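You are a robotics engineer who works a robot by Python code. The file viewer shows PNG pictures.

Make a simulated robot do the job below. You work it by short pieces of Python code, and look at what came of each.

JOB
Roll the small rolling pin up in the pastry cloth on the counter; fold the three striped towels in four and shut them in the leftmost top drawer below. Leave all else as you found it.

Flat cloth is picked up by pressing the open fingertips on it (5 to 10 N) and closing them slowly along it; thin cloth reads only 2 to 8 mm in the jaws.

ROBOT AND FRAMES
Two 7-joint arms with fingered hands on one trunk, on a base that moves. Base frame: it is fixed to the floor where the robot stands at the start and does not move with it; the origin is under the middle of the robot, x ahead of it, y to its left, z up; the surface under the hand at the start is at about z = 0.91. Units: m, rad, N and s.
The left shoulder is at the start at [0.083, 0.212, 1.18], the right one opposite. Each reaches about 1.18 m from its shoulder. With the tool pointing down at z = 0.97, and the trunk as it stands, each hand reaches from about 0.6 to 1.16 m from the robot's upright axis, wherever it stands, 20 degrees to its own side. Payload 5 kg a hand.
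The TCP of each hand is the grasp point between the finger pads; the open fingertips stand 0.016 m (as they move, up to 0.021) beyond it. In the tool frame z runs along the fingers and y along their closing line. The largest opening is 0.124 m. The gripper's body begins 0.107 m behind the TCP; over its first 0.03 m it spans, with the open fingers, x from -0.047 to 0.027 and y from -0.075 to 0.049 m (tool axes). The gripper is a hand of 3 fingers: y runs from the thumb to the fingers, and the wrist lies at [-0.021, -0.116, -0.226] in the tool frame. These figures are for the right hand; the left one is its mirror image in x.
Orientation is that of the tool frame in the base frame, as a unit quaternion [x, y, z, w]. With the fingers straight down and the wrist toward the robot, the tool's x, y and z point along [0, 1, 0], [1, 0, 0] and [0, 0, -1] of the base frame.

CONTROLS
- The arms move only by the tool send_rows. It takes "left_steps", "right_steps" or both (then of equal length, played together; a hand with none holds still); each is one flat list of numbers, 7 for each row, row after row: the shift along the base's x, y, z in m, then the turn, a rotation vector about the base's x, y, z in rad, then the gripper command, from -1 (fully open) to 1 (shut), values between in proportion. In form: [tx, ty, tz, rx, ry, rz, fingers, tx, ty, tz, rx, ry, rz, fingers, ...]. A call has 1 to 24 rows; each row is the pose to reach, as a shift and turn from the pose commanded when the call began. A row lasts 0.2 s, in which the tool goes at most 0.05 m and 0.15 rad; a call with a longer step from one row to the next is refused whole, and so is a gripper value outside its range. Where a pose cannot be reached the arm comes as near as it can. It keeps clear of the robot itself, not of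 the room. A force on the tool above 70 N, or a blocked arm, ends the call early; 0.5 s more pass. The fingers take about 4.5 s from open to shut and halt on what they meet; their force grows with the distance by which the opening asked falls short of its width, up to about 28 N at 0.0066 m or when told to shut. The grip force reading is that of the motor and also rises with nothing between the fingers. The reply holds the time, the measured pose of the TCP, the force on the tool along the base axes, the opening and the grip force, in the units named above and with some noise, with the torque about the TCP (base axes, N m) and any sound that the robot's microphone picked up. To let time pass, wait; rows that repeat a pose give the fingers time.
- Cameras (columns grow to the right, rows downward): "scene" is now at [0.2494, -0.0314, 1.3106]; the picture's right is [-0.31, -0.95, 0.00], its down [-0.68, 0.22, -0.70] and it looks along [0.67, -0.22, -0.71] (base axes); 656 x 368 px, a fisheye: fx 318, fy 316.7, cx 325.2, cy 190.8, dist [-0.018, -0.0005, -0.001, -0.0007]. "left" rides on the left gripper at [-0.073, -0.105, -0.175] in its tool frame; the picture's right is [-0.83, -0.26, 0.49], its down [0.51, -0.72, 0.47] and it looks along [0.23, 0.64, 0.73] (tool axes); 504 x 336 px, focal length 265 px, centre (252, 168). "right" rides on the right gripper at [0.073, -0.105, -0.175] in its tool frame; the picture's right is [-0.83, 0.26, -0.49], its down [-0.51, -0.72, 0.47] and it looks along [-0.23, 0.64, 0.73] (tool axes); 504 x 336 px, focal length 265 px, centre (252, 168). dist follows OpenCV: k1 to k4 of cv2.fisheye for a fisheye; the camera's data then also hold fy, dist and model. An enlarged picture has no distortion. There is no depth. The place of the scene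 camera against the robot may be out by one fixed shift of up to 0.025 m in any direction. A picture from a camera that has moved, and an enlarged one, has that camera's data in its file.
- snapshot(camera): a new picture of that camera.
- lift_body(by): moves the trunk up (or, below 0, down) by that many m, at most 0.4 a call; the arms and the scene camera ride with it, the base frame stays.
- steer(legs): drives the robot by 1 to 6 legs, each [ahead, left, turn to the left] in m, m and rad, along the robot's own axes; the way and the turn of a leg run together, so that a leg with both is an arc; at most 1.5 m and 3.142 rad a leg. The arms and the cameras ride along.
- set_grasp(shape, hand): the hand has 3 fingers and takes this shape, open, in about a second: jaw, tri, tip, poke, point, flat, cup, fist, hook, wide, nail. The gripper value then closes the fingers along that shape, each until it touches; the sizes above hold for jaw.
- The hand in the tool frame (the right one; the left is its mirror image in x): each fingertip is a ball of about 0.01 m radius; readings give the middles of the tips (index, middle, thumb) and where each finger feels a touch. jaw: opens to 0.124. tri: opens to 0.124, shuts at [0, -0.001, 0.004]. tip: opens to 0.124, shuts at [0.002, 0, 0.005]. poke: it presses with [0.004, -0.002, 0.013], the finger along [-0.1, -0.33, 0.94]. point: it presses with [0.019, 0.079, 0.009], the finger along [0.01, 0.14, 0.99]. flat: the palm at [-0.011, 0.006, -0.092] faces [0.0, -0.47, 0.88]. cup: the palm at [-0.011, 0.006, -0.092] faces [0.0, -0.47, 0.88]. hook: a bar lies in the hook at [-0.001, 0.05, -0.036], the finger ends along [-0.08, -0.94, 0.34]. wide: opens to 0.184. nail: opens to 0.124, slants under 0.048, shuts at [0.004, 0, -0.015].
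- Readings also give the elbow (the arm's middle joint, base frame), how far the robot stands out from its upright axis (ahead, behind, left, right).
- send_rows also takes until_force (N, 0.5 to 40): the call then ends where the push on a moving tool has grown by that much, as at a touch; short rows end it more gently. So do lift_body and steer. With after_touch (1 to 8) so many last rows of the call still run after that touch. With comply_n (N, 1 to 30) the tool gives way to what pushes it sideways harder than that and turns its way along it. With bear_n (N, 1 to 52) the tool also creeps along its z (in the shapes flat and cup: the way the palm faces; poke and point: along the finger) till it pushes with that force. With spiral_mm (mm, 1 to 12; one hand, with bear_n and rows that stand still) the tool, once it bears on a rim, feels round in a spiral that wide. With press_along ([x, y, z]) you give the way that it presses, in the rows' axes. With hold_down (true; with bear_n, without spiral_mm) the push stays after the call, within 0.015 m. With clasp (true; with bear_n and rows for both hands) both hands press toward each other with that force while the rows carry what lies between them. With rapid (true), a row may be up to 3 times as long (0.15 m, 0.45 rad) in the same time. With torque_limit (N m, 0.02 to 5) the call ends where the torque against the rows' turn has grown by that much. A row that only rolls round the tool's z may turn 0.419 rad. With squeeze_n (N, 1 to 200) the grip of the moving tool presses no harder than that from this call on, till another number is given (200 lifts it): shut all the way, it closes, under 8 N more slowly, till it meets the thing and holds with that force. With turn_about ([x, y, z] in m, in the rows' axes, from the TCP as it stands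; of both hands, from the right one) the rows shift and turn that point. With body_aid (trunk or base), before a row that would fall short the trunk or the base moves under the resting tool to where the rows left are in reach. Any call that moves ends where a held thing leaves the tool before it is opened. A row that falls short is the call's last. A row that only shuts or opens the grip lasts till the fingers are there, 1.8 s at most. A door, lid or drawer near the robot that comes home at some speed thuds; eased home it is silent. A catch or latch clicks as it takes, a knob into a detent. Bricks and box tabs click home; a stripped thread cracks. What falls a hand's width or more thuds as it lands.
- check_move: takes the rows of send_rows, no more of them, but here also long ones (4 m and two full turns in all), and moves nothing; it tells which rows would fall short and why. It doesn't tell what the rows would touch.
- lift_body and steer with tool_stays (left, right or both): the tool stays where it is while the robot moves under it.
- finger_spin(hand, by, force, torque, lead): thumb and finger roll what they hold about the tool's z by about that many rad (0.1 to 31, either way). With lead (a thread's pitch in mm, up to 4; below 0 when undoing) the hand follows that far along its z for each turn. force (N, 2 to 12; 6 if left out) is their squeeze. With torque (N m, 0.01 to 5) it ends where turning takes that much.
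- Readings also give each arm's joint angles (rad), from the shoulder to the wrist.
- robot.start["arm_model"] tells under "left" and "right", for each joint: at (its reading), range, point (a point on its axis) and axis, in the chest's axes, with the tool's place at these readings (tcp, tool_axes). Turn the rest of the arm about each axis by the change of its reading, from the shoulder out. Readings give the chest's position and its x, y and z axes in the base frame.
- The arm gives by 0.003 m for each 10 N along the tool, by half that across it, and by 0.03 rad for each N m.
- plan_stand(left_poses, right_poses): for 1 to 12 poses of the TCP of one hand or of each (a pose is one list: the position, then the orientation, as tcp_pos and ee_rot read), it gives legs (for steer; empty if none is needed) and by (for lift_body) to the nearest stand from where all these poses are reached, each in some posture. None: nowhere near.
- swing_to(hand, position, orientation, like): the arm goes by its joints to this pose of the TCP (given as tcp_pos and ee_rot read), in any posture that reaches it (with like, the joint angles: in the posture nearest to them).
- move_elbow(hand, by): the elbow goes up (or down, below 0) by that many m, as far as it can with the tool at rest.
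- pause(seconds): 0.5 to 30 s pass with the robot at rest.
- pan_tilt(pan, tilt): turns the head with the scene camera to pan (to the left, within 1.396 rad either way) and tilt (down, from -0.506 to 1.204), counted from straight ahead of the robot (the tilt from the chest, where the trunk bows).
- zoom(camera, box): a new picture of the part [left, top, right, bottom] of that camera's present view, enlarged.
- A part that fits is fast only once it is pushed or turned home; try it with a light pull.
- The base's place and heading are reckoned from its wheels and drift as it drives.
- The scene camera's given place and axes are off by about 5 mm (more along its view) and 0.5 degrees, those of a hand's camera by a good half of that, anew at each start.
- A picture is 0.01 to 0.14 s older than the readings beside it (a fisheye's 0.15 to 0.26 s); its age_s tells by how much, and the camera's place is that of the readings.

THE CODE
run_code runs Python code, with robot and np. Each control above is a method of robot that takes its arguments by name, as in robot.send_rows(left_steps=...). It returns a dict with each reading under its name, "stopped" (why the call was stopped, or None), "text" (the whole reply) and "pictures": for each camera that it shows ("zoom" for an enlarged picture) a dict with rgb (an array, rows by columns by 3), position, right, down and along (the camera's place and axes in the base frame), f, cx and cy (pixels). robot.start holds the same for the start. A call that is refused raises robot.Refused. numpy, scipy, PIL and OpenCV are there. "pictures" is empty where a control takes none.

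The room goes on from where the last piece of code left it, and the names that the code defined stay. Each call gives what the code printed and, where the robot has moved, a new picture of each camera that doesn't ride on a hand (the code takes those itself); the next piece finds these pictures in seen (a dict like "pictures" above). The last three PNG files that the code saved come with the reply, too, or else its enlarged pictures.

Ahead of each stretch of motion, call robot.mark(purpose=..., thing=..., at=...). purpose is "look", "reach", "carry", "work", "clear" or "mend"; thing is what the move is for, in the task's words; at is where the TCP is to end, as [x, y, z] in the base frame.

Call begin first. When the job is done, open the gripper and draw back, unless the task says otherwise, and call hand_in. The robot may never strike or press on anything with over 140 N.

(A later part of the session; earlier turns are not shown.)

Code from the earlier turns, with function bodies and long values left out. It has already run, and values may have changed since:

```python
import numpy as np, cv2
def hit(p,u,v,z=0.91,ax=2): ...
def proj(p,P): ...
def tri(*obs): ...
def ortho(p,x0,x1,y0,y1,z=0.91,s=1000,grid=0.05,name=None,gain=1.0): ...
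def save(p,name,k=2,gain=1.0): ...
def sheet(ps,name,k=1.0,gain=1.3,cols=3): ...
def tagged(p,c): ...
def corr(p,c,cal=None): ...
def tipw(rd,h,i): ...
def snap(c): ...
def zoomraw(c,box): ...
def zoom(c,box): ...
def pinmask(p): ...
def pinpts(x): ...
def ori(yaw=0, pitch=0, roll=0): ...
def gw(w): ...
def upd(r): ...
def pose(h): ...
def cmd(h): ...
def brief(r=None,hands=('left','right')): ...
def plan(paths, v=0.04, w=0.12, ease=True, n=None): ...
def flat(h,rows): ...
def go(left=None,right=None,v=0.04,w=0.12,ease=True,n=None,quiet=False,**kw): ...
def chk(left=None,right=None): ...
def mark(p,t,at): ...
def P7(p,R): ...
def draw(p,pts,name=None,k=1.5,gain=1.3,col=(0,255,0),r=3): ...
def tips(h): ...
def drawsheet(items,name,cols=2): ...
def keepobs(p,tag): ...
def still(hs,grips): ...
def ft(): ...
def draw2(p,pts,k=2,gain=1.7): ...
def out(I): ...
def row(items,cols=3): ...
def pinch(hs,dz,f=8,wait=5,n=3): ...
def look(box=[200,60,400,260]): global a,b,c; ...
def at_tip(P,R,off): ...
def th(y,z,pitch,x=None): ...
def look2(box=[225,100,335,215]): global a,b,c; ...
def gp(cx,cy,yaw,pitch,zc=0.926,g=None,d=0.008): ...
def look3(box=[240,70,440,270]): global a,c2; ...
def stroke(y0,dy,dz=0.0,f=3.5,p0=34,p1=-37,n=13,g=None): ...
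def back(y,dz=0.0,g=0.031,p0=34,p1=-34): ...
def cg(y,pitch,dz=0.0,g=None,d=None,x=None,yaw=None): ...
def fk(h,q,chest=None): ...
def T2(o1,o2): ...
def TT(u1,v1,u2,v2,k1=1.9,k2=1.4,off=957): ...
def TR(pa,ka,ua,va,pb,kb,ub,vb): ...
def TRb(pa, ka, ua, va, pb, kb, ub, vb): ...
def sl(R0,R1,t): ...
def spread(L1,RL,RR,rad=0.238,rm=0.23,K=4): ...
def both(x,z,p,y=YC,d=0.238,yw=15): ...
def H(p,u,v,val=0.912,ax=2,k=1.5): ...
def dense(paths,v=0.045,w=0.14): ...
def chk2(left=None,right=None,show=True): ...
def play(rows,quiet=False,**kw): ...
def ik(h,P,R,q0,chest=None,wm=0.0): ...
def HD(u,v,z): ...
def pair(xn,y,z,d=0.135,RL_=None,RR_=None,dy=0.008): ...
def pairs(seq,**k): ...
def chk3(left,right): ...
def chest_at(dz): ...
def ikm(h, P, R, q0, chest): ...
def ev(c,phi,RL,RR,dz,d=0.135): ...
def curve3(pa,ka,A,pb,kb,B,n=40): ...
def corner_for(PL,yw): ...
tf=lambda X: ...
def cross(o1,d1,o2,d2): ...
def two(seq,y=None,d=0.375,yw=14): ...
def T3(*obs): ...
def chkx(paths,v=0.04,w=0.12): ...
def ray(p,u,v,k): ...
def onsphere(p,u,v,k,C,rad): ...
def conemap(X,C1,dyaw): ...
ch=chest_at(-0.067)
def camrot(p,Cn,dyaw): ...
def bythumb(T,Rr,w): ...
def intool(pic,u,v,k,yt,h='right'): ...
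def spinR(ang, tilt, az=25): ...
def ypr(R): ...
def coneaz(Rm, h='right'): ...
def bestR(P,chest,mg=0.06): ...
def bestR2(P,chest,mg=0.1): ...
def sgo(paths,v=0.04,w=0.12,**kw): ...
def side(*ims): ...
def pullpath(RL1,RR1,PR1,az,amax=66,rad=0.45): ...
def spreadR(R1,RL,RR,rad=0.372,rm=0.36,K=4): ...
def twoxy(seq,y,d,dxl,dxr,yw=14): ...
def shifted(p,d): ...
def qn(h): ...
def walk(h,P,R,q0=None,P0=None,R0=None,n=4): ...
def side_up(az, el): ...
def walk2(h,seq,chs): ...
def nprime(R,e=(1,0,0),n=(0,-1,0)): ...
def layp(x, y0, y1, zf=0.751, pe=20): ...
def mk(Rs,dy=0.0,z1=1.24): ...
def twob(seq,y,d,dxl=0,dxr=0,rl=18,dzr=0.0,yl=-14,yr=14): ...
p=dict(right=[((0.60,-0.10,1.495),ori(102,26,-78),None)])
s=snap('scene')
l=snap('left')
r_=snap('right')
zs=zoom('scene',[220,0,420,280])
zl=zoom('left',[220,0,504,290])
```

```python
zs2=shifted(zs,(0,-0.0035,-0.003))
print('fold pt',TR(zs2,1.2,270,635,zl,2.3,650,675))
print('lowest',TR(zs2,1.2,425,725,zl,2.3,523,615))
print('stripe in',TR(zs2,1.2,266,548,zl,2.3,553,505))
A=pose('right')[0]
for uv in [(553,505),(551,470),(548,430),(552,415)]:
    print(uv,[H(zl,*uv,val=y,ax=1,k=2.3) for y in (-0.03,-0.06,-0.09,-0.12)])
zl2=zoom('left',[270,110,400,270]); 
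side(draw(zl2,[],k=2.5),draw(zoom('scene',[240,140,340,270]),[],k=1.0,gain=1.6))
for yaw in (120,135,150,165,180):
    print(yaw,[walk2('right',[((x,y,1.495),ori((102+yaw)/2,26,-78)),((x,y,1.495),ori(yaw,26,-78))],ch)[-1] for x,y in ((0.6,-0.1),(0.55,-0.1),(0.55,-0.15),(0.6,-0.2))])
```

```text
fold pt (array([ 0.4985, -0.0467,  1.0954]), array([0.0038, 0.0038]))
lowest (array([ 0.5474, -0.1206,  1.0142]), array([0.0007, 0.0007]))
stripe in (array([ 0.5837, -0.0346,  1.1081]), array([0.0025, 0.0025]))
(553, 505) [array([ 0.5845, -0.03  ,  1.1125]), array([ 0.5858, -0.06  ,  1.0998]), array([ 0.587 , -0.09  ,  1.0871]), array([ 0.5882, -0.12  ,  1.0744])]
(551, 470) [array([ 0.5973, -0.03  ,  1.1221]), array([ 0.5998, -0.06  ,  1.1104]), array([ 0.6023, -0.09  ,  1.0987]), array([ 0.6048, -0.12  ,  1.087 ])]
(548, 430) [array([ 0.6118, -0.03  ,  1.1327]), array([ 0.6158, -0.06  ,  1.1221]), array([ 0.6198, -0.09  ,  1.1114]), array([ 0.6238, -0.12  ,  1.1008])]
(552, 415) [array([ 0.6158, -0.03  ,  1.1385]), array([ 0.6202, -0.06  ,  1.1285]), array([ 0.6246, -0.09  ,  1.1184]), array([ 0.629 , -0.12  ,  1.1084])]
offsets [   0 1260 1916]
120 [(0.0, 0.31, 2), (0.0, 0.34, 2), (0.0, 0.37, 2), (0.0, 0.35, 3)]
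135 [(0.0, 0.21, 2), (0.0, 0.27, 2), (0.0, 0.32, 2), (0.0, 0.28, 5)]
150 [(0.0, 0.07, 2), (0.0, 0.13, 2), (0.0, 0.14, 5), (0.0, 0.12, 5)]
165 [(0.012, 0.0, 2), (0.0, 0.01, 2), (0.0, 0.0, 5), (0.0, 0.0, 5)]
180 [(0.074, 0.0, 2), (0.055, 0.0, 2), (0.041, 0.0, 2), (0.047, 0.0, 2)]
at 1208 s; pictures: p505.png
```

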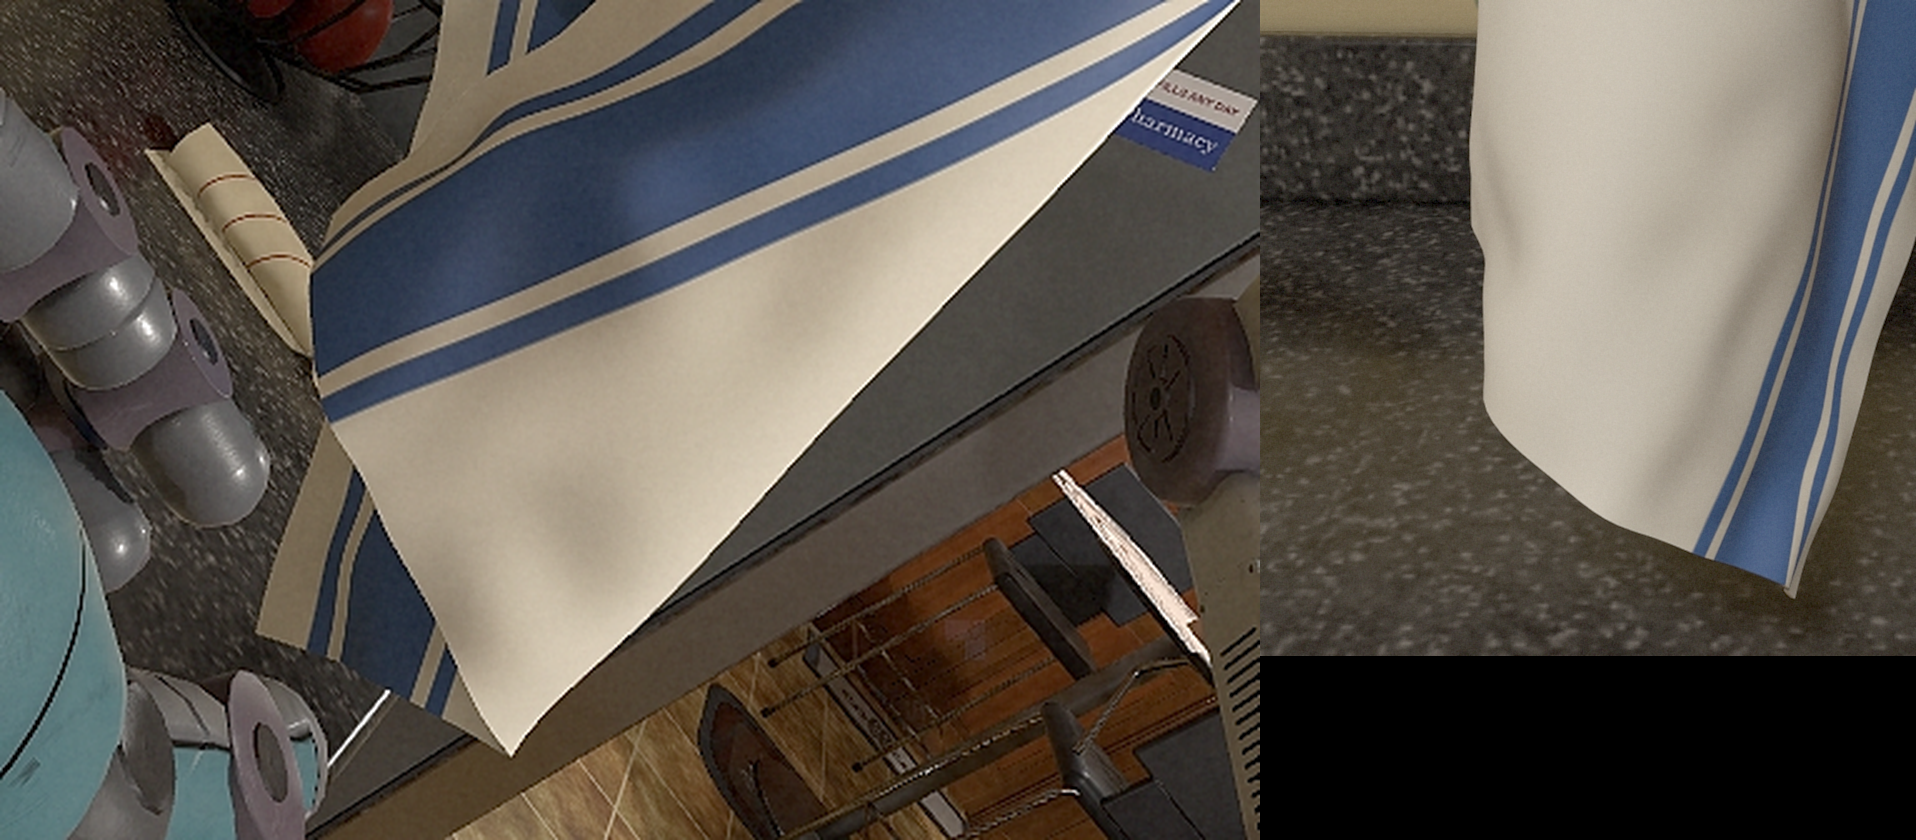

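```python
for roll in (-90,-105,-120):
  for pit in (10,26):
    for yaw in (120,135,150):
        print(roll,pit,yaw,[walk2('right',[(((x+0.6)/2,(y-0.1)/2,1.495),ori((102+yaw)/2,(26+pit)/2,(roll-78)/2)),((x,y,1.495),ori(yaw,pit,roll))],ch)[-1] for x,y in ((0.6,-0.1),(0.55,-0.05),(0.55,-0.12),(0.6,-0.2))])
print('left')
for yaw in (-50,-65,-80,-95):
    print(yaw,[walk2('left',[((x+0.03,y+0.08,1.11),ori((yaw-35)/2,0,-76)),((x,y,1.11),ori(yaw,0,-76))],ch)[-1] for x,y in ((0.62,-0.05),(0.56,0.0),(0.56,-0.06),(0.6,-0.14))])
```

```text
-90 10 120 [(0.0, 0.32, 2), (0.0, 0.28, 2), (0.0, 0.37, 2), (0.0, 0.38, 3)]
-90 10 135 [(0.0, 0.24, 2), (0.0, 0.24, 2), (0.0, 0.33, 2), (0.0, 0.31, 5)]
-90 10 150 [(0.0, 0.11, 2), (0.0, 0.1, 2), (0.0, 0.19, 5), (0.0, 0.13, 5)]
-90 26 120 [(0.0, 0.34, 2), (0.0, 0.29, 2), (0.0, 0.42, 2), (0.0, 0.39, 3)]
-90 26 135 [(0.0, 0.25, 2), (0.0, 0.26, 2), (0.0, 0.34, 2), (0.0, 0.26, 5)]
-90 26 150 [(0.0, 0.12, 2), (0.0, 0.11, 2), (0.0, 0.14, 5), (0.0, 0.07, 5)]
-105 10 120 [(0.0, 0.35, 2), (0.0, 0.29, 2), (0.0, 0.41, 4), (0.0, 0.35, 1)]
-105 10 135 [(0.0, 0.25, 2), (0.0, 0.31, 2), (0.0, 0.33, 1), (0.0, 0.2, 5)]
-105 10 150 [(0.0, 0.11, 5), (0.0, 0.11, 2), (0.0, 0.1, 5), (0.0, 0.02, 5)]
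-105 26 120 [(0.0, 0.32, 2), (0.0, 0.28, 2), (0.0, 0.34, 4), (0.0, 0.44, 1)]
-105 26 135 [(0.0, 0.35, 2), (0.0, 0.25, 2), (0.0, 0.43, 2), (0.0, 0.14, 1)]
-105 26 150 [(0.0, 0.11, 5), (0.0, 0.11, 2), (0.0, 0.1, 1), (0.0, 0.01, 5)]
-120 10 120 [(0.0, 0.29, 2), (0.0, 0.28, 2), (0.0, 0.34, 1), (0.0, 0.34, 1)]
-120 10 135 [(0.0, 0.33, 2), (0.0, 0.25, 2), (0.0, 0.4, 2), (0.0, 0.01, 1)]
-120 10 150 [(0.0, 0.29, 2), (0.0, 0.27, 2), (0.0, 0.38, 2), (0.013, 0.0, 1)]
-120 26 120 [(0.0, 0.31, 2), (0.0, 0.24, 2), (0.0, 0.28, 4), (0.0, 0.33, 1)]
-120 26 135 [(0.0, 0.31, 2), (0.0, 0.27, 2), (0.0, 0.33, 1), (0.0, 0.5, 2)]
-120 26 150 [(0.0, 0.31, 2), (0.0, 0.26, 2), (0.0, 0.35, 1), (0.0, 0.47, 2)]
left
-50 [(0.0, 0.1, 5), (0.0, 0.04, 5), (0.0, 0.08, 5), (0.0, 0.11, 1)]
-65 [(0.0, 0.08, 5), (0.0, 0.03, 5), (0.0, 0.05, 5), (0.0, 0.01, 2)]
-80 [(0.015, 0.0, 2), (0.0, 0.02, 5), (0.0, 0.04, 5), (0.043, 0.0, 2)]
-95 [(0.063, 0.0, 2), (0.002, 0.0, 5), (0.03, 0.0, 2), (0.093, 0.0, 2)]
at 1208 s; pictures: none, as the robot has not moved
```

```python
p=dict(right=[((0.58,-0.10,1.497),ori(122,24,-97),None),((0.56,-0.10,1.50),ori(145,22,-115),None)])
if chkx(p,0.012,0.05):
    mark('mend','blue striped towel',(0.56,-0.10,1.50))
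    r=sgo(p,0.012,0.05)
    upd(robot.pause(seconds=4))
zs=zoom('scene',[220,0,420,280]); zl=zoom('left',[220,0,504,290])
side(draw(zs,[],k=1.2,gain=1.5),draw(zl,[],k=2.3))
brief()
```

```text
18 OK
t 1211.7 stopped: None
  right [ 0.5599 -0.1     1.4995] ypr [ 145.    22.1 -115.1] F [-0.5, 1.3, 0.0] w 0.0 ff 27.9 elb [0.2972, -0.676, 1.2199]
   > right joints allow a turn about the tool's z of: [1.92, -1.92]
offsets [   0  787 1946]
t 1215.8 stopped: None
  left [0.5703 0.0806 1.1246] ypr [-34.7  -0.2 -75.9] F [-0.1, 0.8, -0.1] w 0.0268 ff 0.2 elb [0.2161, 0.5409, 1.112]
  right [ 0.56   -0.0999  1.4997] ypr [ 145.    22.1 -115.1] F [-0.6, 1.3, -0.1] w 0.0 ff 28.3 elb [0.2981, -0.6759, 1.2201]
at 1216 s; pictures: scene, p506.png
```

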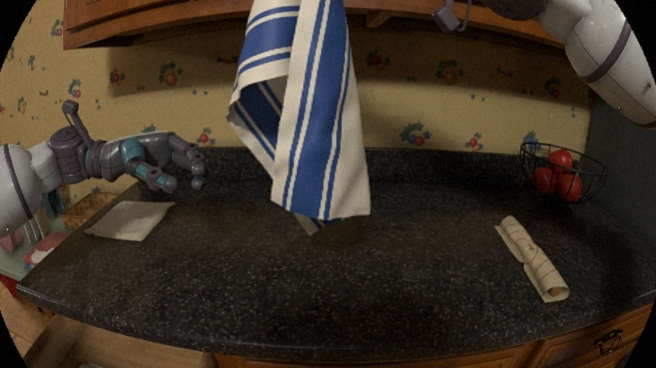

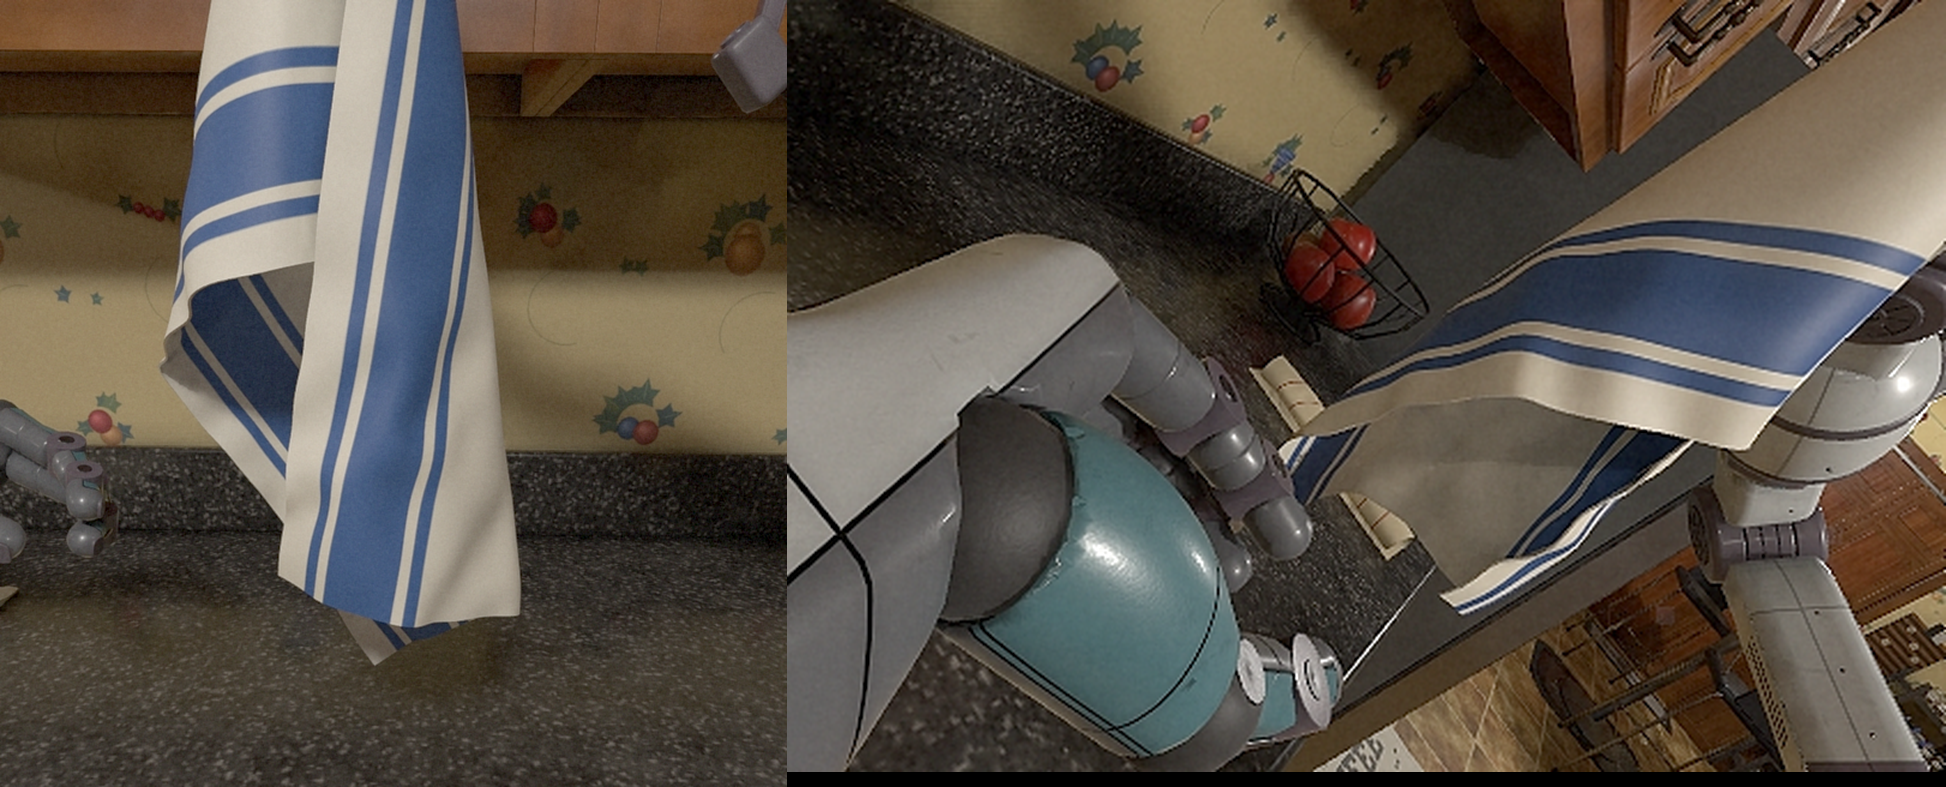

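```python
za=zoom('scene',[250,130,370,250]); zb=zoom('left',[320,120,470,260])
side(draw(za,[],k=1.2,gain=1.5),draw(zb,[],k=2.3))
```

```text
offsets [   0  787 1946]
at 1219 s; pictures: p507.png
```

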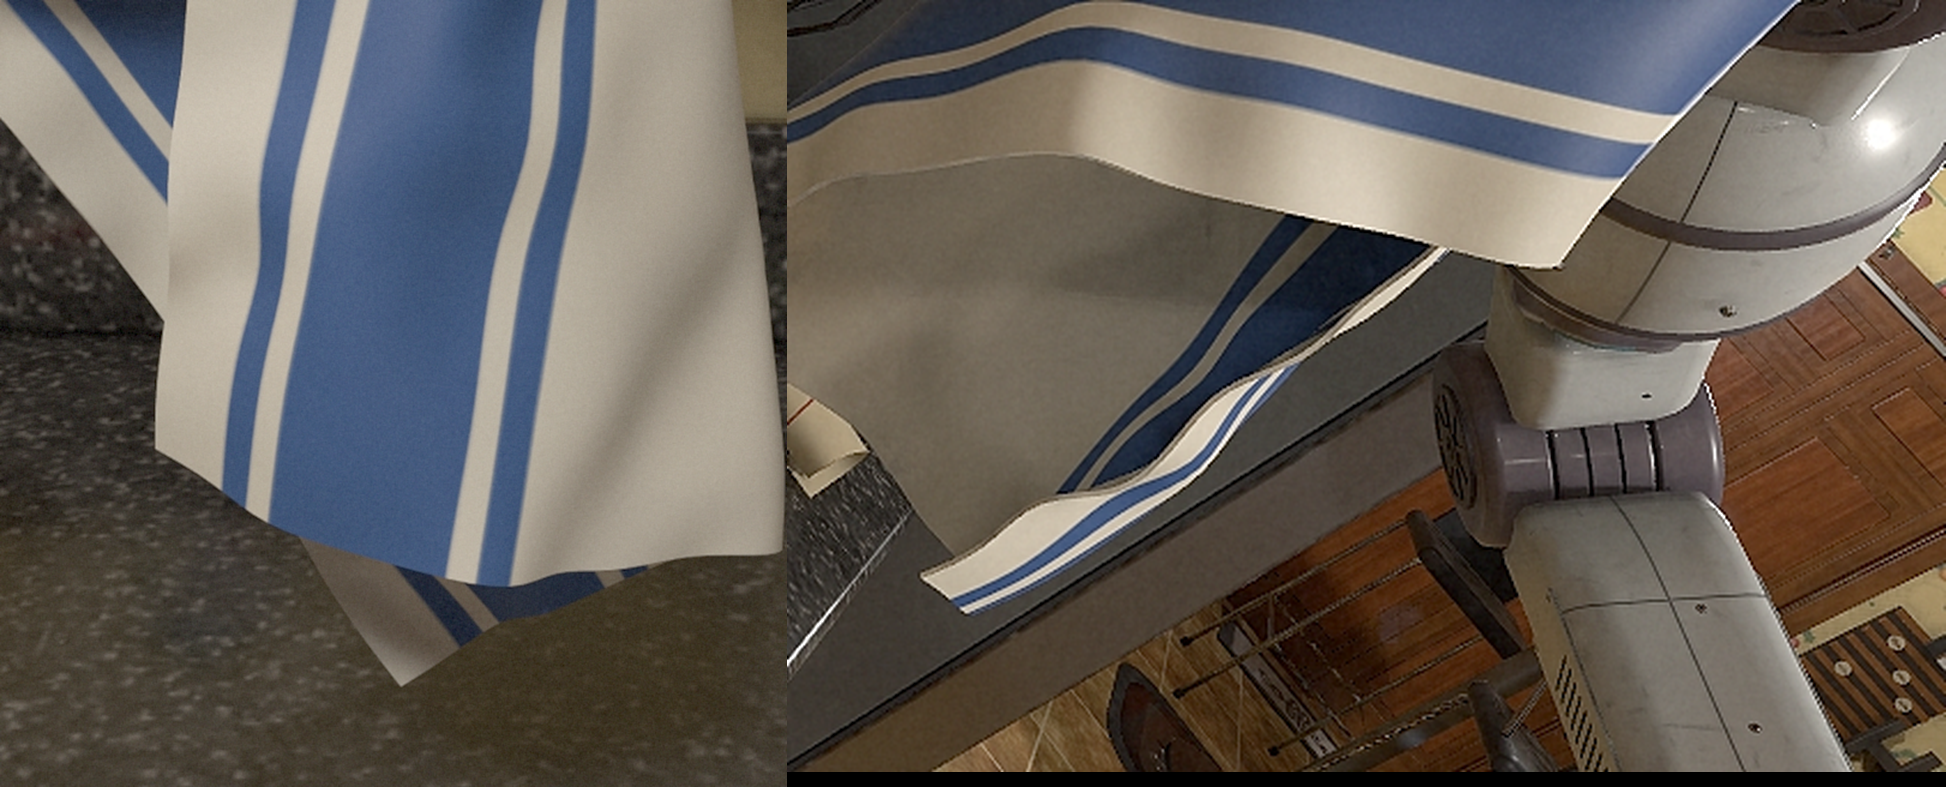

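```python
za2=shifted(za,(0,-0.0035,-0.003))
C1=TR(za2,1.2,155,449,zb,2.3,920-787,574); print('corner',C1)
print('stripe1 out',TR(za2,1.2,223,492,zb,2.3,952-787,602))
print('stripe1 in',TR(za2,1.2,247,510,zb,2.3,961-787,608))
print('band out',TR(za2,1.2,271,523,zb,2.3,967-787,613))
curve3(za2,1.2,[(156,400),(160,340),(168,280),(168,200),(175,120)],zb,2.3,[(920-787,574),(960-787,552),(1020-787,510),(1060-787,492),(1130-787,475),(1160-787,452),(1220-787,392),(1290-787,355),(1435-787,248)])
print(np.linalg.norm(C1[0]-pose('right')[0]))
zs=zoom('scene',[220,0,420,280]); zl=zoom('left',[220,0,504,290])
zs2=shifted(zs,(0,-0.0035,-0.003))
curve3(zs2,1.2,[(300,265),(240,277),(195,295),(185,325),(162,370),(220,440),(280,515)],zl,2.3,[(1750-787,450),(1690-787,440),(1600-787,420),(1520-787,397),(1420-787,403),(1370-787,425),(1300-787,437),(1280-787,447),(1290-787,480)])
```

```text
corner (array([ 0.5242, -0.0505,  1.1164]), array([0.001, 0.001]))
stripe1 out (array([ 0.5131, -0.0637,  1.1133]), array([0.0011, 0.0011]))
stripe1 in (array([ 0.5098, -0.0684,  1.1119]), array([0.0006, 0.0006]))
band out (array([ 0.5072, -0.0727,  1.1107]), array([0.0006, 0.0006]))
(156, 400) [ 0.5231 -0.0516  1.1267] [0.0007 0.0007]
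(160, 340) [ 0.5226 -0.0535  1.1395] [0.0004 0.0004]
(168, 280) [ 0.5213 -0.0554  1.1501] [0.0005 0.0005]
(168, 200) [ 0.5156 -0.0575  1.1674] [0.0007 0.0007]
(175, 120) [ 0.5175 -0.0591  1.1804] [0.0006 0.0006]
0.38812483816421744
(300, 265) [ 0.5016 -0.0697  1.2536] [0.0016 0.0016]
(240, 277) [ 0.5065 -0.0461  1.2507] [0.0002 0.0002]
(195, 295) [ 0.5201 -0.0249  1.2424] [0.0003 0.0003]
(185, 325) [ 0.5379 -0.0148  1.2291] [0. 0.]
(162, 370) [0.5769 0.0095 1.2028] [0.0004 0.0004]
(220, 440) [ 0.5996 -0.0098  1.1614] [0.001 0.001]
(280, 515) [ 0.6211 -0.0363  1.1123] [0.0008 0.0008]
at 1222 s; pictures: 1621_zoom.png, 1622_zoom.png
```

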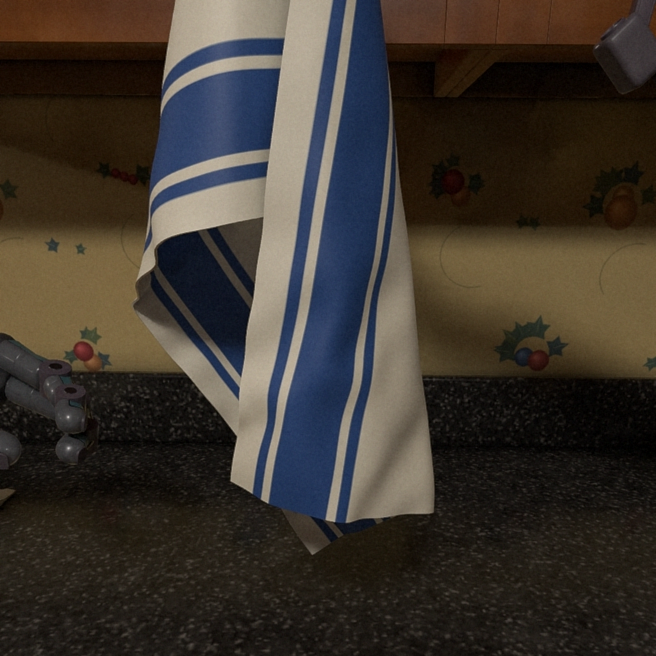

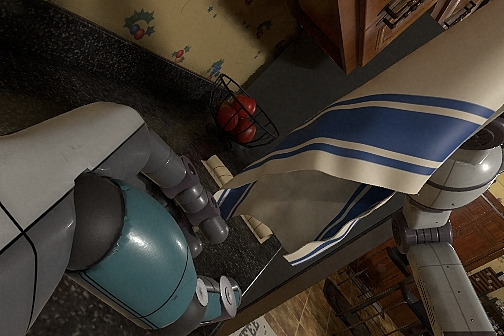

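```python
curve3(za2,1.2,[(226,440),(230,400),(237,350)],zb,2.3,[(952-787,602),(1010-787,566),(1060-787,523),(1110-787,495),(1165-787,473),(1200-787,445)])
RLg=ori(-14,0,-82)
p=dict(left=[((0.545,0.03,1.134),ori(-20,0,-80),gw(0.028)),((0.538,-0.018,1.135),RLg,gw(0.028))])
if chkx(p,0.025,0.08):
    mark('reach','blue striped towel',(0.5135,-0.0645,1.134))
    r=sgo(p,0.025,0.08)
za=zoom('scene',[230,120,350,240]); zb=zoom('left',[190,150,340,290])
T=np.array([0.5135,-0.0645,1.134])
side(draw(shifted(za,(0,-0.0035,-0.003)),[pose('left')[0],T]+list(tips('left')),k=1.2,gain=1.5),draw(zb,[pose('left')[0],T],k=2.3))
```

```text
(226, 440) [ 0.5121 -0.0653  1.1246] [0.0002 0.0002]
(230, 400) [ 0.5124 -0.0662  1.1318] [0.0004 0.0004]
(237, 350) [ 0.5131 -0.0679  1.1413] [0.0002 0.0002]
7 OK
t 1227.4 stopped: None
  left [ 0.538  -0.0175  1.1351] ypr [-14.1  -0.1 -82. ] F [-0.2, 0.7, 0.0] w 0.0281 ff 0.1 elb [0.1811, 0.5561, 1.1271]
   > left joints allow a turn about the tool's z of: [0.175, -2.618]
offsets [   0  787 1946]
at 1228 s; pictures: scene, p508.png
```

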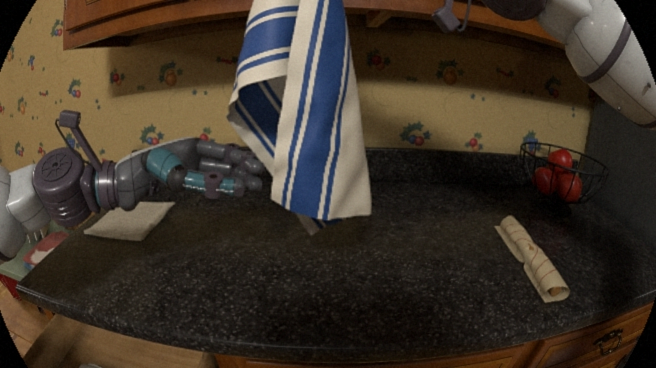

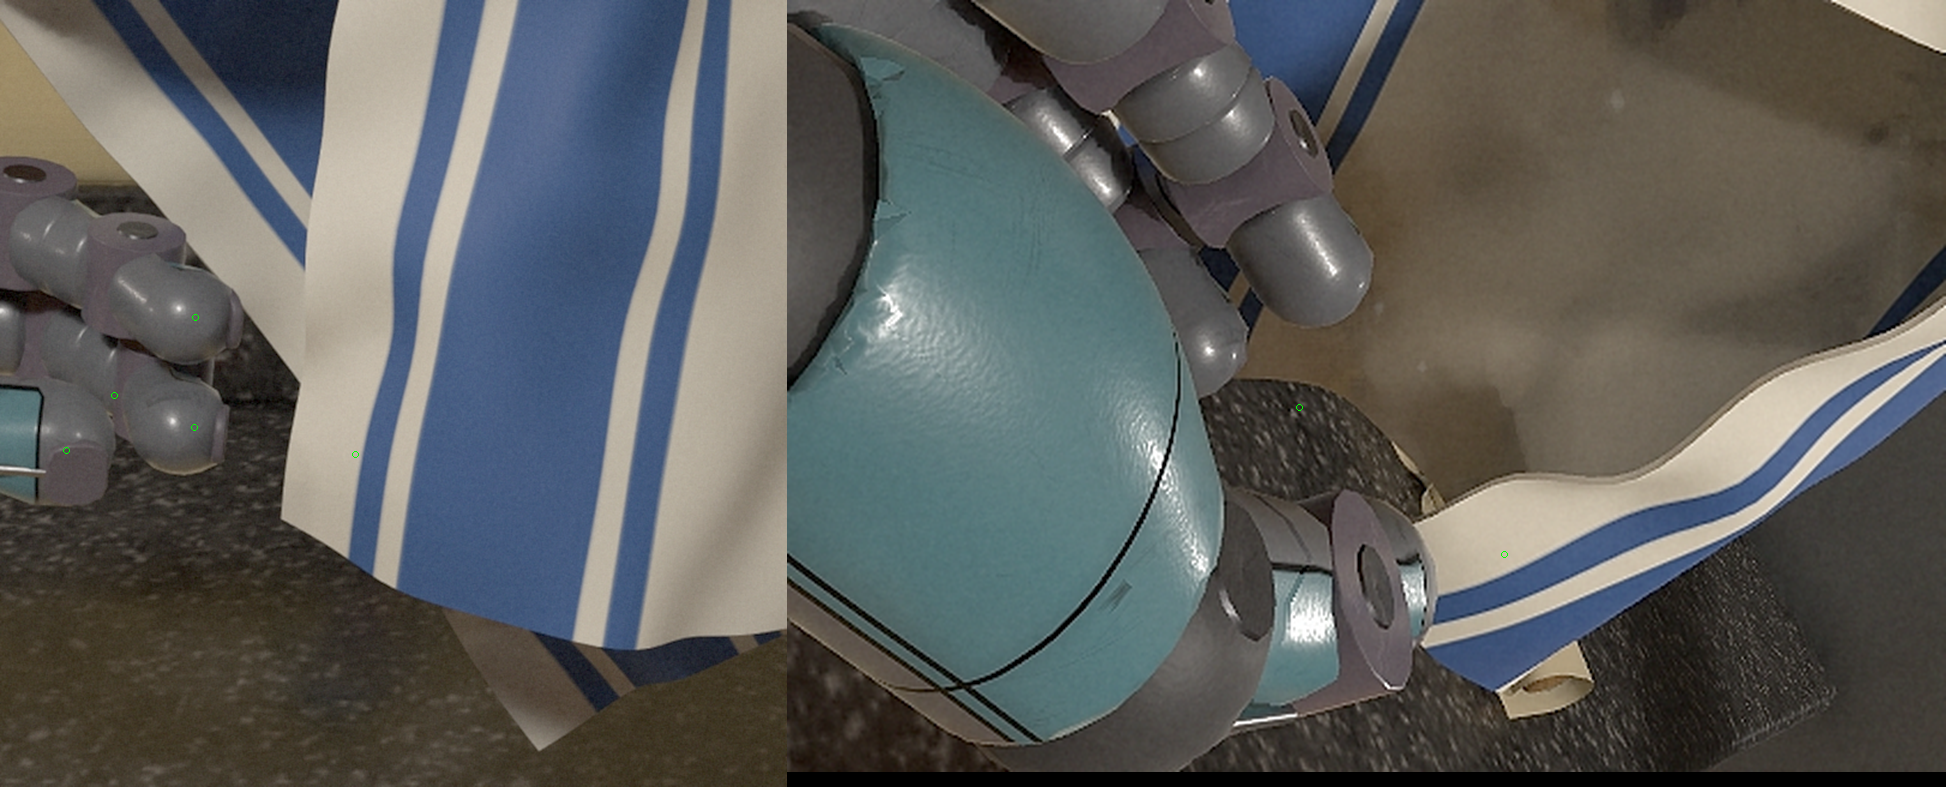

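```python
T=np.array([0.5135,-0.0645,1.1355])
r=go(left=[((0.527,-0.044,1.1355),ori(-17,0,-82),None),(T,ori(-20,0,-82),None)],v=0.015,w=0.05,quiet=True)
za=zoom('scene',[230,120,350,240]); zb=zoom('left',[190,150,340,290])
side(draw(shifted(za,(0,-0.0035,-0.003)),[pose('left')[0]],k=1.2,gain=1.5),draw(zb,[pose('left')[0]],k=2.3)); brief()
```

```text
offsets [   0  787 1946]
t 1232.1 stopped: None
  left [ 0.5138 -0.0641  1.1355] ypr [-20.1  -0.  -81.9] F [-0.2, 0.8, 0.3] w 0.0281 ff 0.1 elb [0.2151, 0.5409, 1.1281]
  right [ 0.5601 -0.0999  1.4997] ypr [ 145.    22.1 -115.1] F [-0.8, 1.1, 0.0] w 0.0 ff 28.1 elb [0.2981, -0.6759, 1.2201]
   > left joints allow a turn about the tool's z of: [0.175, -2.618]
at 1232 s; pictures: scene, p509.png
```

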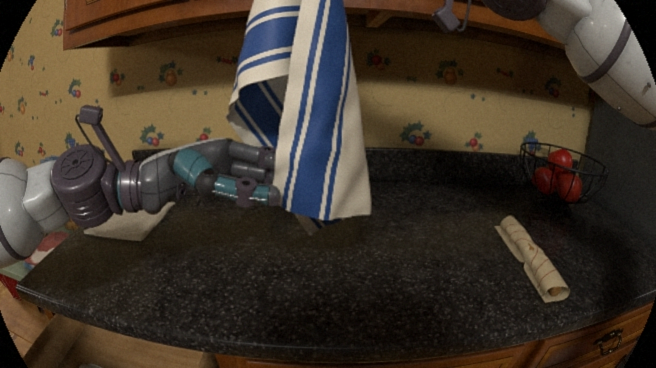

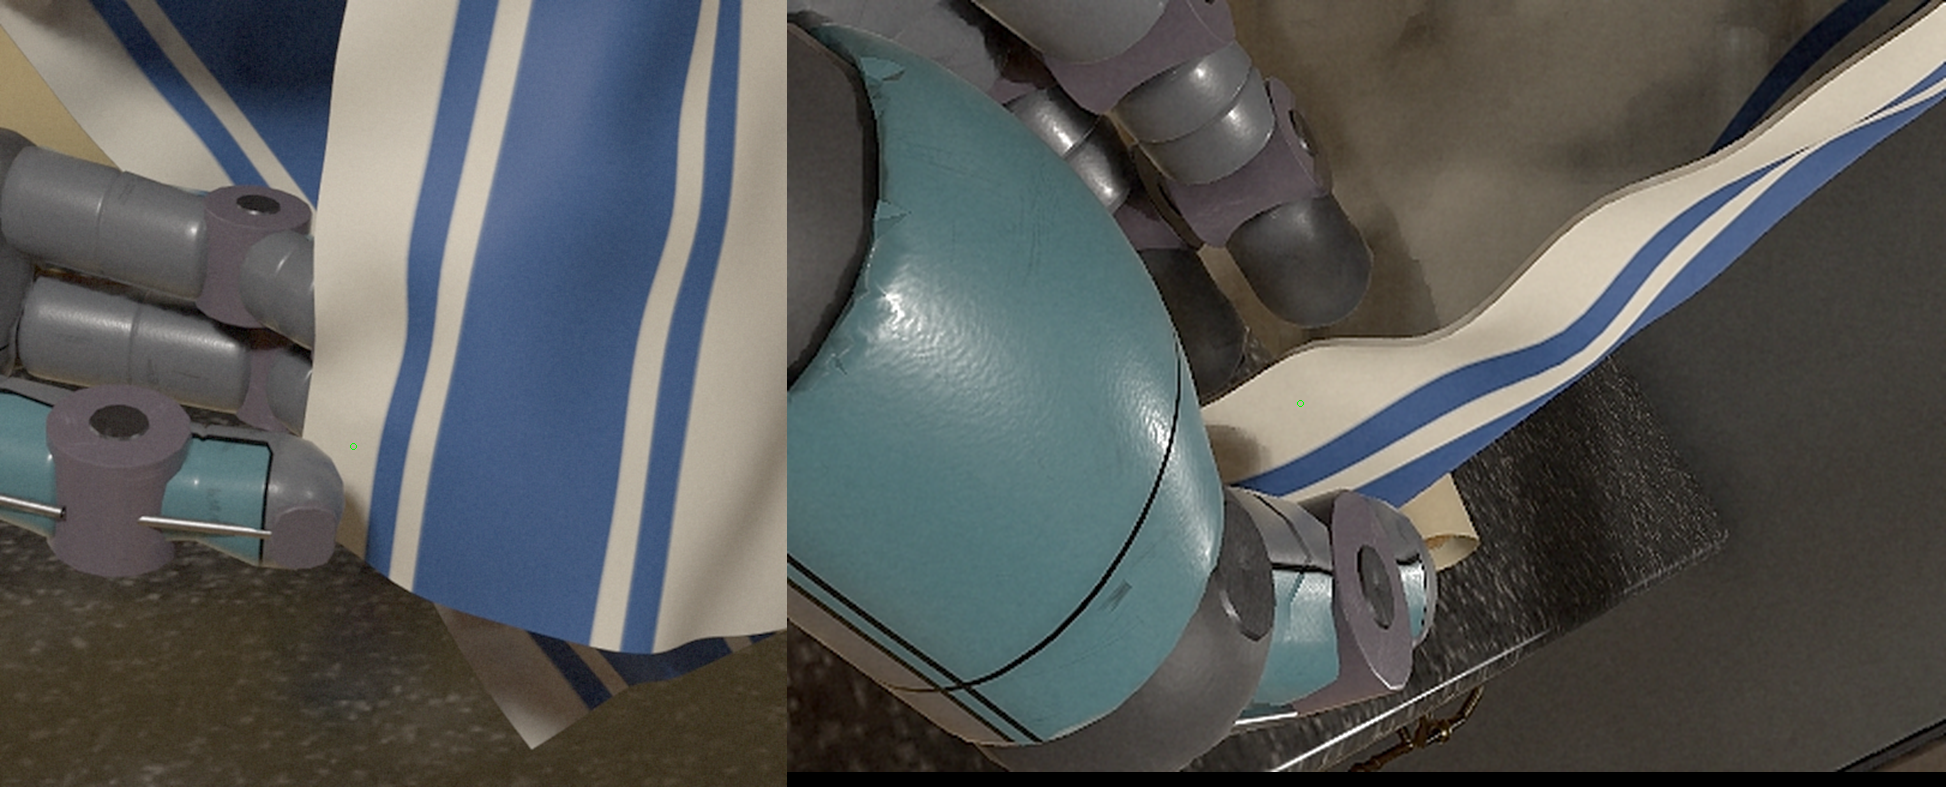

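```python
p_,R_=cmd('left')
r=play(dict(left=[(p_,R_,1.0)]*2))
YC=0.03
L0,RL0=cmd('left'); R0,RR0=cmd('right'); print(np.linalg.norm(L0-R0))
Rs=[(0.548,-0.112,1.465),(0.535,-0.126,1.41),(0.52,-0.142,1.335),(0.505,YC-0.186,1.235)]
RRs=[ori(108,24,-96),ori(72,27,-72),ori(40,31,-46),ori(14,35,-20)]
RLs=[ori(-19,8,-62),ori(-17,17,-41),ori(-15,26,-20),ori(-14,35,0)]
ths=[0.47,0.835,1.2,np.pi/2]; rds=[0.36,0.36,0.362,0.372]; dx=[-0.034,-0.022,-0.011,0]
Ls=[np.array(a)+np.array([d,rd*np.sin(th),-rd*np.cos(th)]) for a,th,rd,d in zip(Rs,ths,rds,dx)]
print(np.round(Ls,3))
print(walk2('right',list(zip(Rs,RRs)),ch)); print(walk2('left',list(zip(Ls,RLs)),ch))
P=dict(left=[(a,b,None) for a,b in zip(Ls,RLs)],right=[(a,b,None) for a,b in zip(Rs,RRs)])
print(chkx(P,0.025,0.09))
za=zoom('scene',[230,120,350,240]); zb=zoom('left',[190,150,340,290])
side(draw(shifted(za,(0,-0.0035,-0.003)),[pose('left')[0]],k=1.2,gain=1.5),draw(zb,[pose('left')[0]],k=2.3))
```

```text
t 1237.8 stopped: None
  left [ 0.5133 -0.0638  1.1352] ypr [-20.1  -0.  -81.9] F [0.0, 0.8, -0.1] w 0.0 ff 28.0 elb [0.2151, 0.5409, 1.1281]
   > left joints allow a turn about the tool's z of: [0.175, -2.618]
0.3691649360380805
[[0.514 0.051 1.144]
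 [0.513 0.141 1.168]
 [0.509 0.195 1.204]
 [0.505 0.216 1.235]]
[(0.0, 0.2, 2), (0.083, 0.0, 2), (0.16, 0.0, 2), (0.176, 0.0, 2)]
[(0.0, 0.36, 4), (0.0, 0.35, 4), (0.0, 0.28, 4), (0.0, 0.15, 4)]
28 OK
True
offsets [   0  787 1946]
at 1238 s; pictures: scene, p510.png
```

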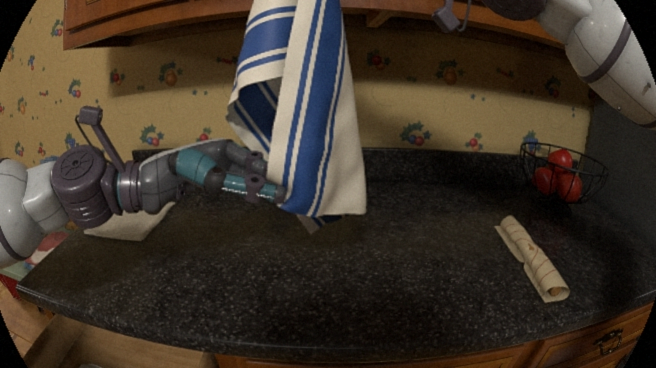

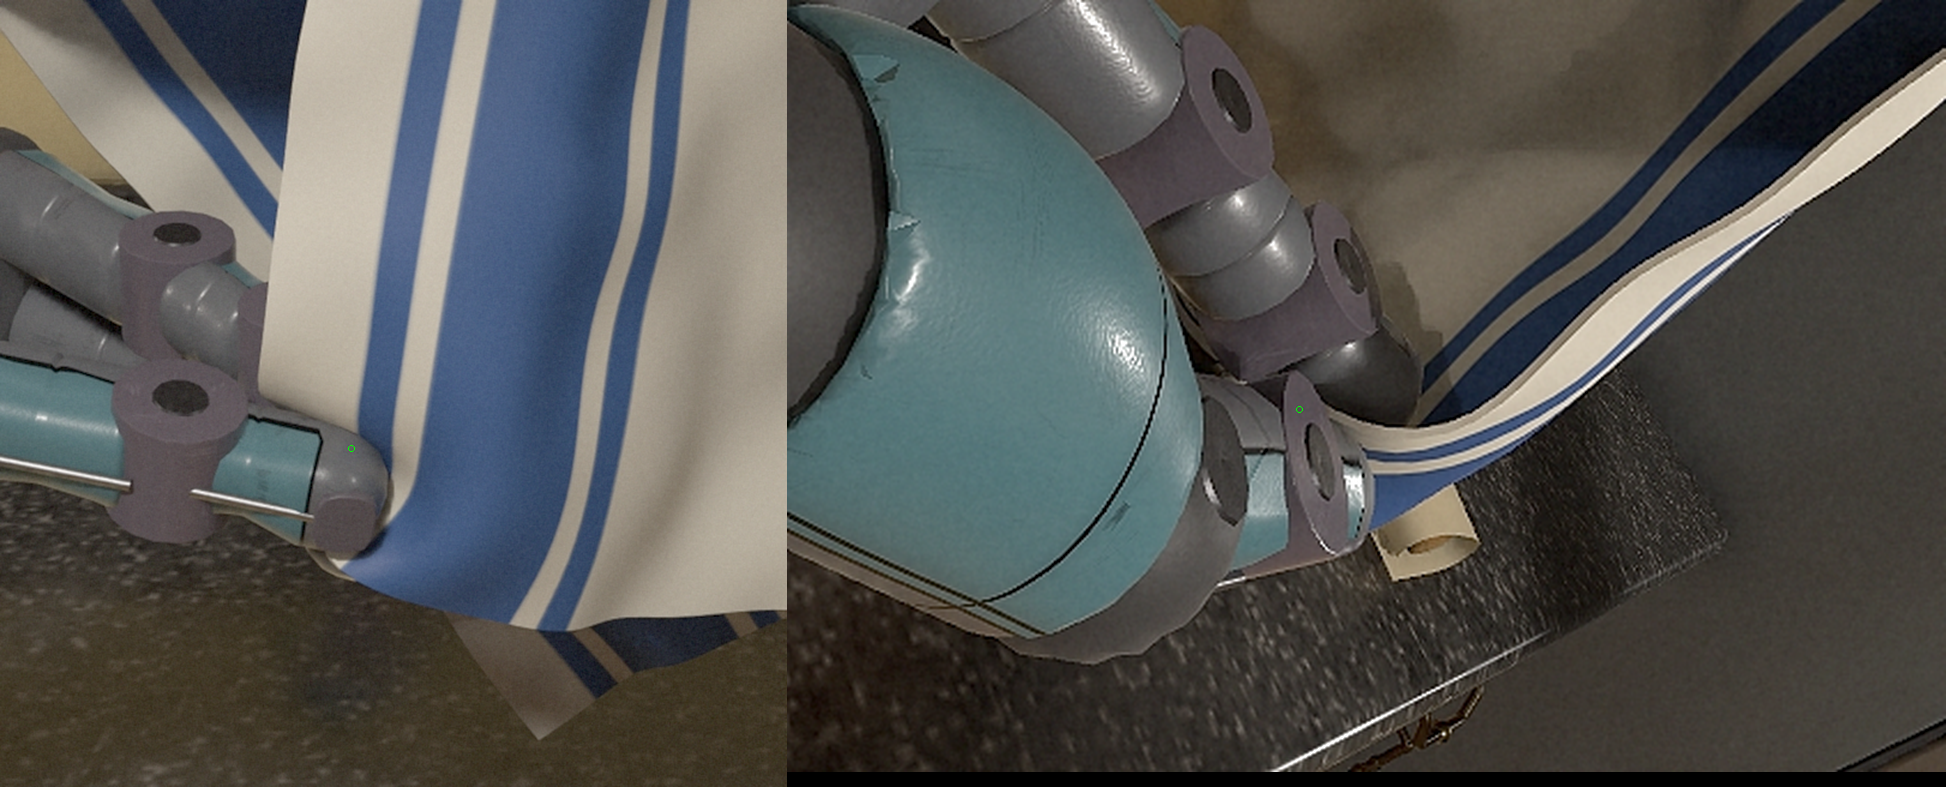

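```python
cands={'a':[ori(108,24,-96),ori(72,27,-72),ori(40,31,-46),ori(14,35,-20)],
'b':[ori(118,24,-85),ori(85,27,-55),ori(48,31,-30),ori(14,35,-20)],
'c':[ori(120,24,-78),ori(88,27,-42),ori(50,31,-18),ori(14,35,-10)],
'd':[ori(120,24,-78),ori(88,27,-42),ori(50,31,-15),ori(14,35,0)]}
for k,v in cands.items():
    print(k,walk2('right',list(zip(Rs,v)),ch))
    chkx(dict(left=[(a,b,None) for a,b in zip(Ls,RLs)],right=[(a,b,None) for a,b in zip(Rs,v)]),0.025,0.09)
print(qn('right')); print([j['range'] for j in robot.start['arm_model']['right']['joints']] if 'joints' in robot.start['arm_model']['right'] else robot.start['arm_model']['right'].keys())
```

```text
a [(0.0, 0.2, 2), (0.083, 0.0, 2), (0.16, 0.0, 2), (0.176, 0.0, 2)]
28 OK
b [(0.0, 0.39, 2), (0.0, 0.34, 2), (0.0, 0.27, 4), (0.0, 0.09, 4)]
29 OK
c [(0.0, 0.33, 2), (0.0, 0.29, 2), (0.02, 0.0, 2), (0.0, 0.08, 4)]
31 [('right', '17, 18, 19, 20, 21, 22, 23, 24 ', 'joint 2, 7 at its end (1 is at the shoulder); short by 0.012 m and 0.087 rad')]
d [(0.0, 0.33, 2), (0.0, 0.29, 2), (0.009, 0.0, 7), (0.0, 0.07, 4)]
31 [('right', '18, 19, 20, 21, 22, 23, 24 ', 'joint 2, 7 at its end (1 is at the shoulder); short by 0.012 m and 0.087 rad')]
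[-0.606  2.204  1.773  1.97   1.063  0.391 -0.421]
dict_keys(['at', 'range', 'point', 'axis', 'slides', 'tcp', 'tool_axes'])
at 1243 s; pictures: scene
```

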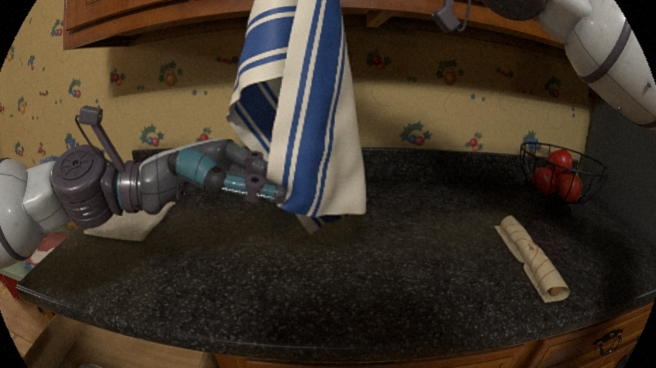

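```python
P=dict(left=[(a,b,None) for a,b in zip(Ls,RLs)],right=[(a,b,None) for a,b in zip(Rs,cands['b'])])
mark('work','blue striped towel',Ls[-1])
r=sgo(P,0.025,0.09)
upd(robot.pan_tilt(pan=0,tilt=0.65))
brief()
s=snap('scene'); l=snap('left'); r_=snap('right')
side(draw(s,[pose('right')[0],pose('left')[0]],k=1.3),draw(l,[],k=1.1),draw(r_,[],k=1.1))
```

```text
t 1250.0 stopped: None
  left [0.5056 0.2172 1.2351] ypr [-13.6  35.1  -0.2] F [-0.3, 0.7, 0.0] w 0.0 ff 27.6 elb [0.042, 0.5882, 1.1389]
  right [ 0.5053 -0.1566  1.2348] ypr [ 14.1  35.  -20.2] F [-0.5, 0.5, -0.2] w 0.0 ff 28.1 elb [0.1919, -0.5741, 1.462]
   > left joints allow a turn about the tool's z of: [3.665, -2.094]
   > right joints allow a turn about the tool's z of: [0.349, -2.443]
t 1251.2 stopped: None
  left [0.5052 0.2169 1.235 ] ypr [-13.6  35.1  -0.2] F [-0.1, 0.6, 0.1] w 0.0 ff 28.4 elb [0.042, 0.5882, 1.1389]
  right [ 0.5052 -0.1565  1.2354] ypr [ 13.9  35.  -20.2] F [-0.6, 0.7, 0.0] w 0.0 ff 27.9 elb [0.1919, -0.5731, 1.4629]
offsets [   0  852 1406 1960]
at 1252 s; pictures: scene, p511.png
```

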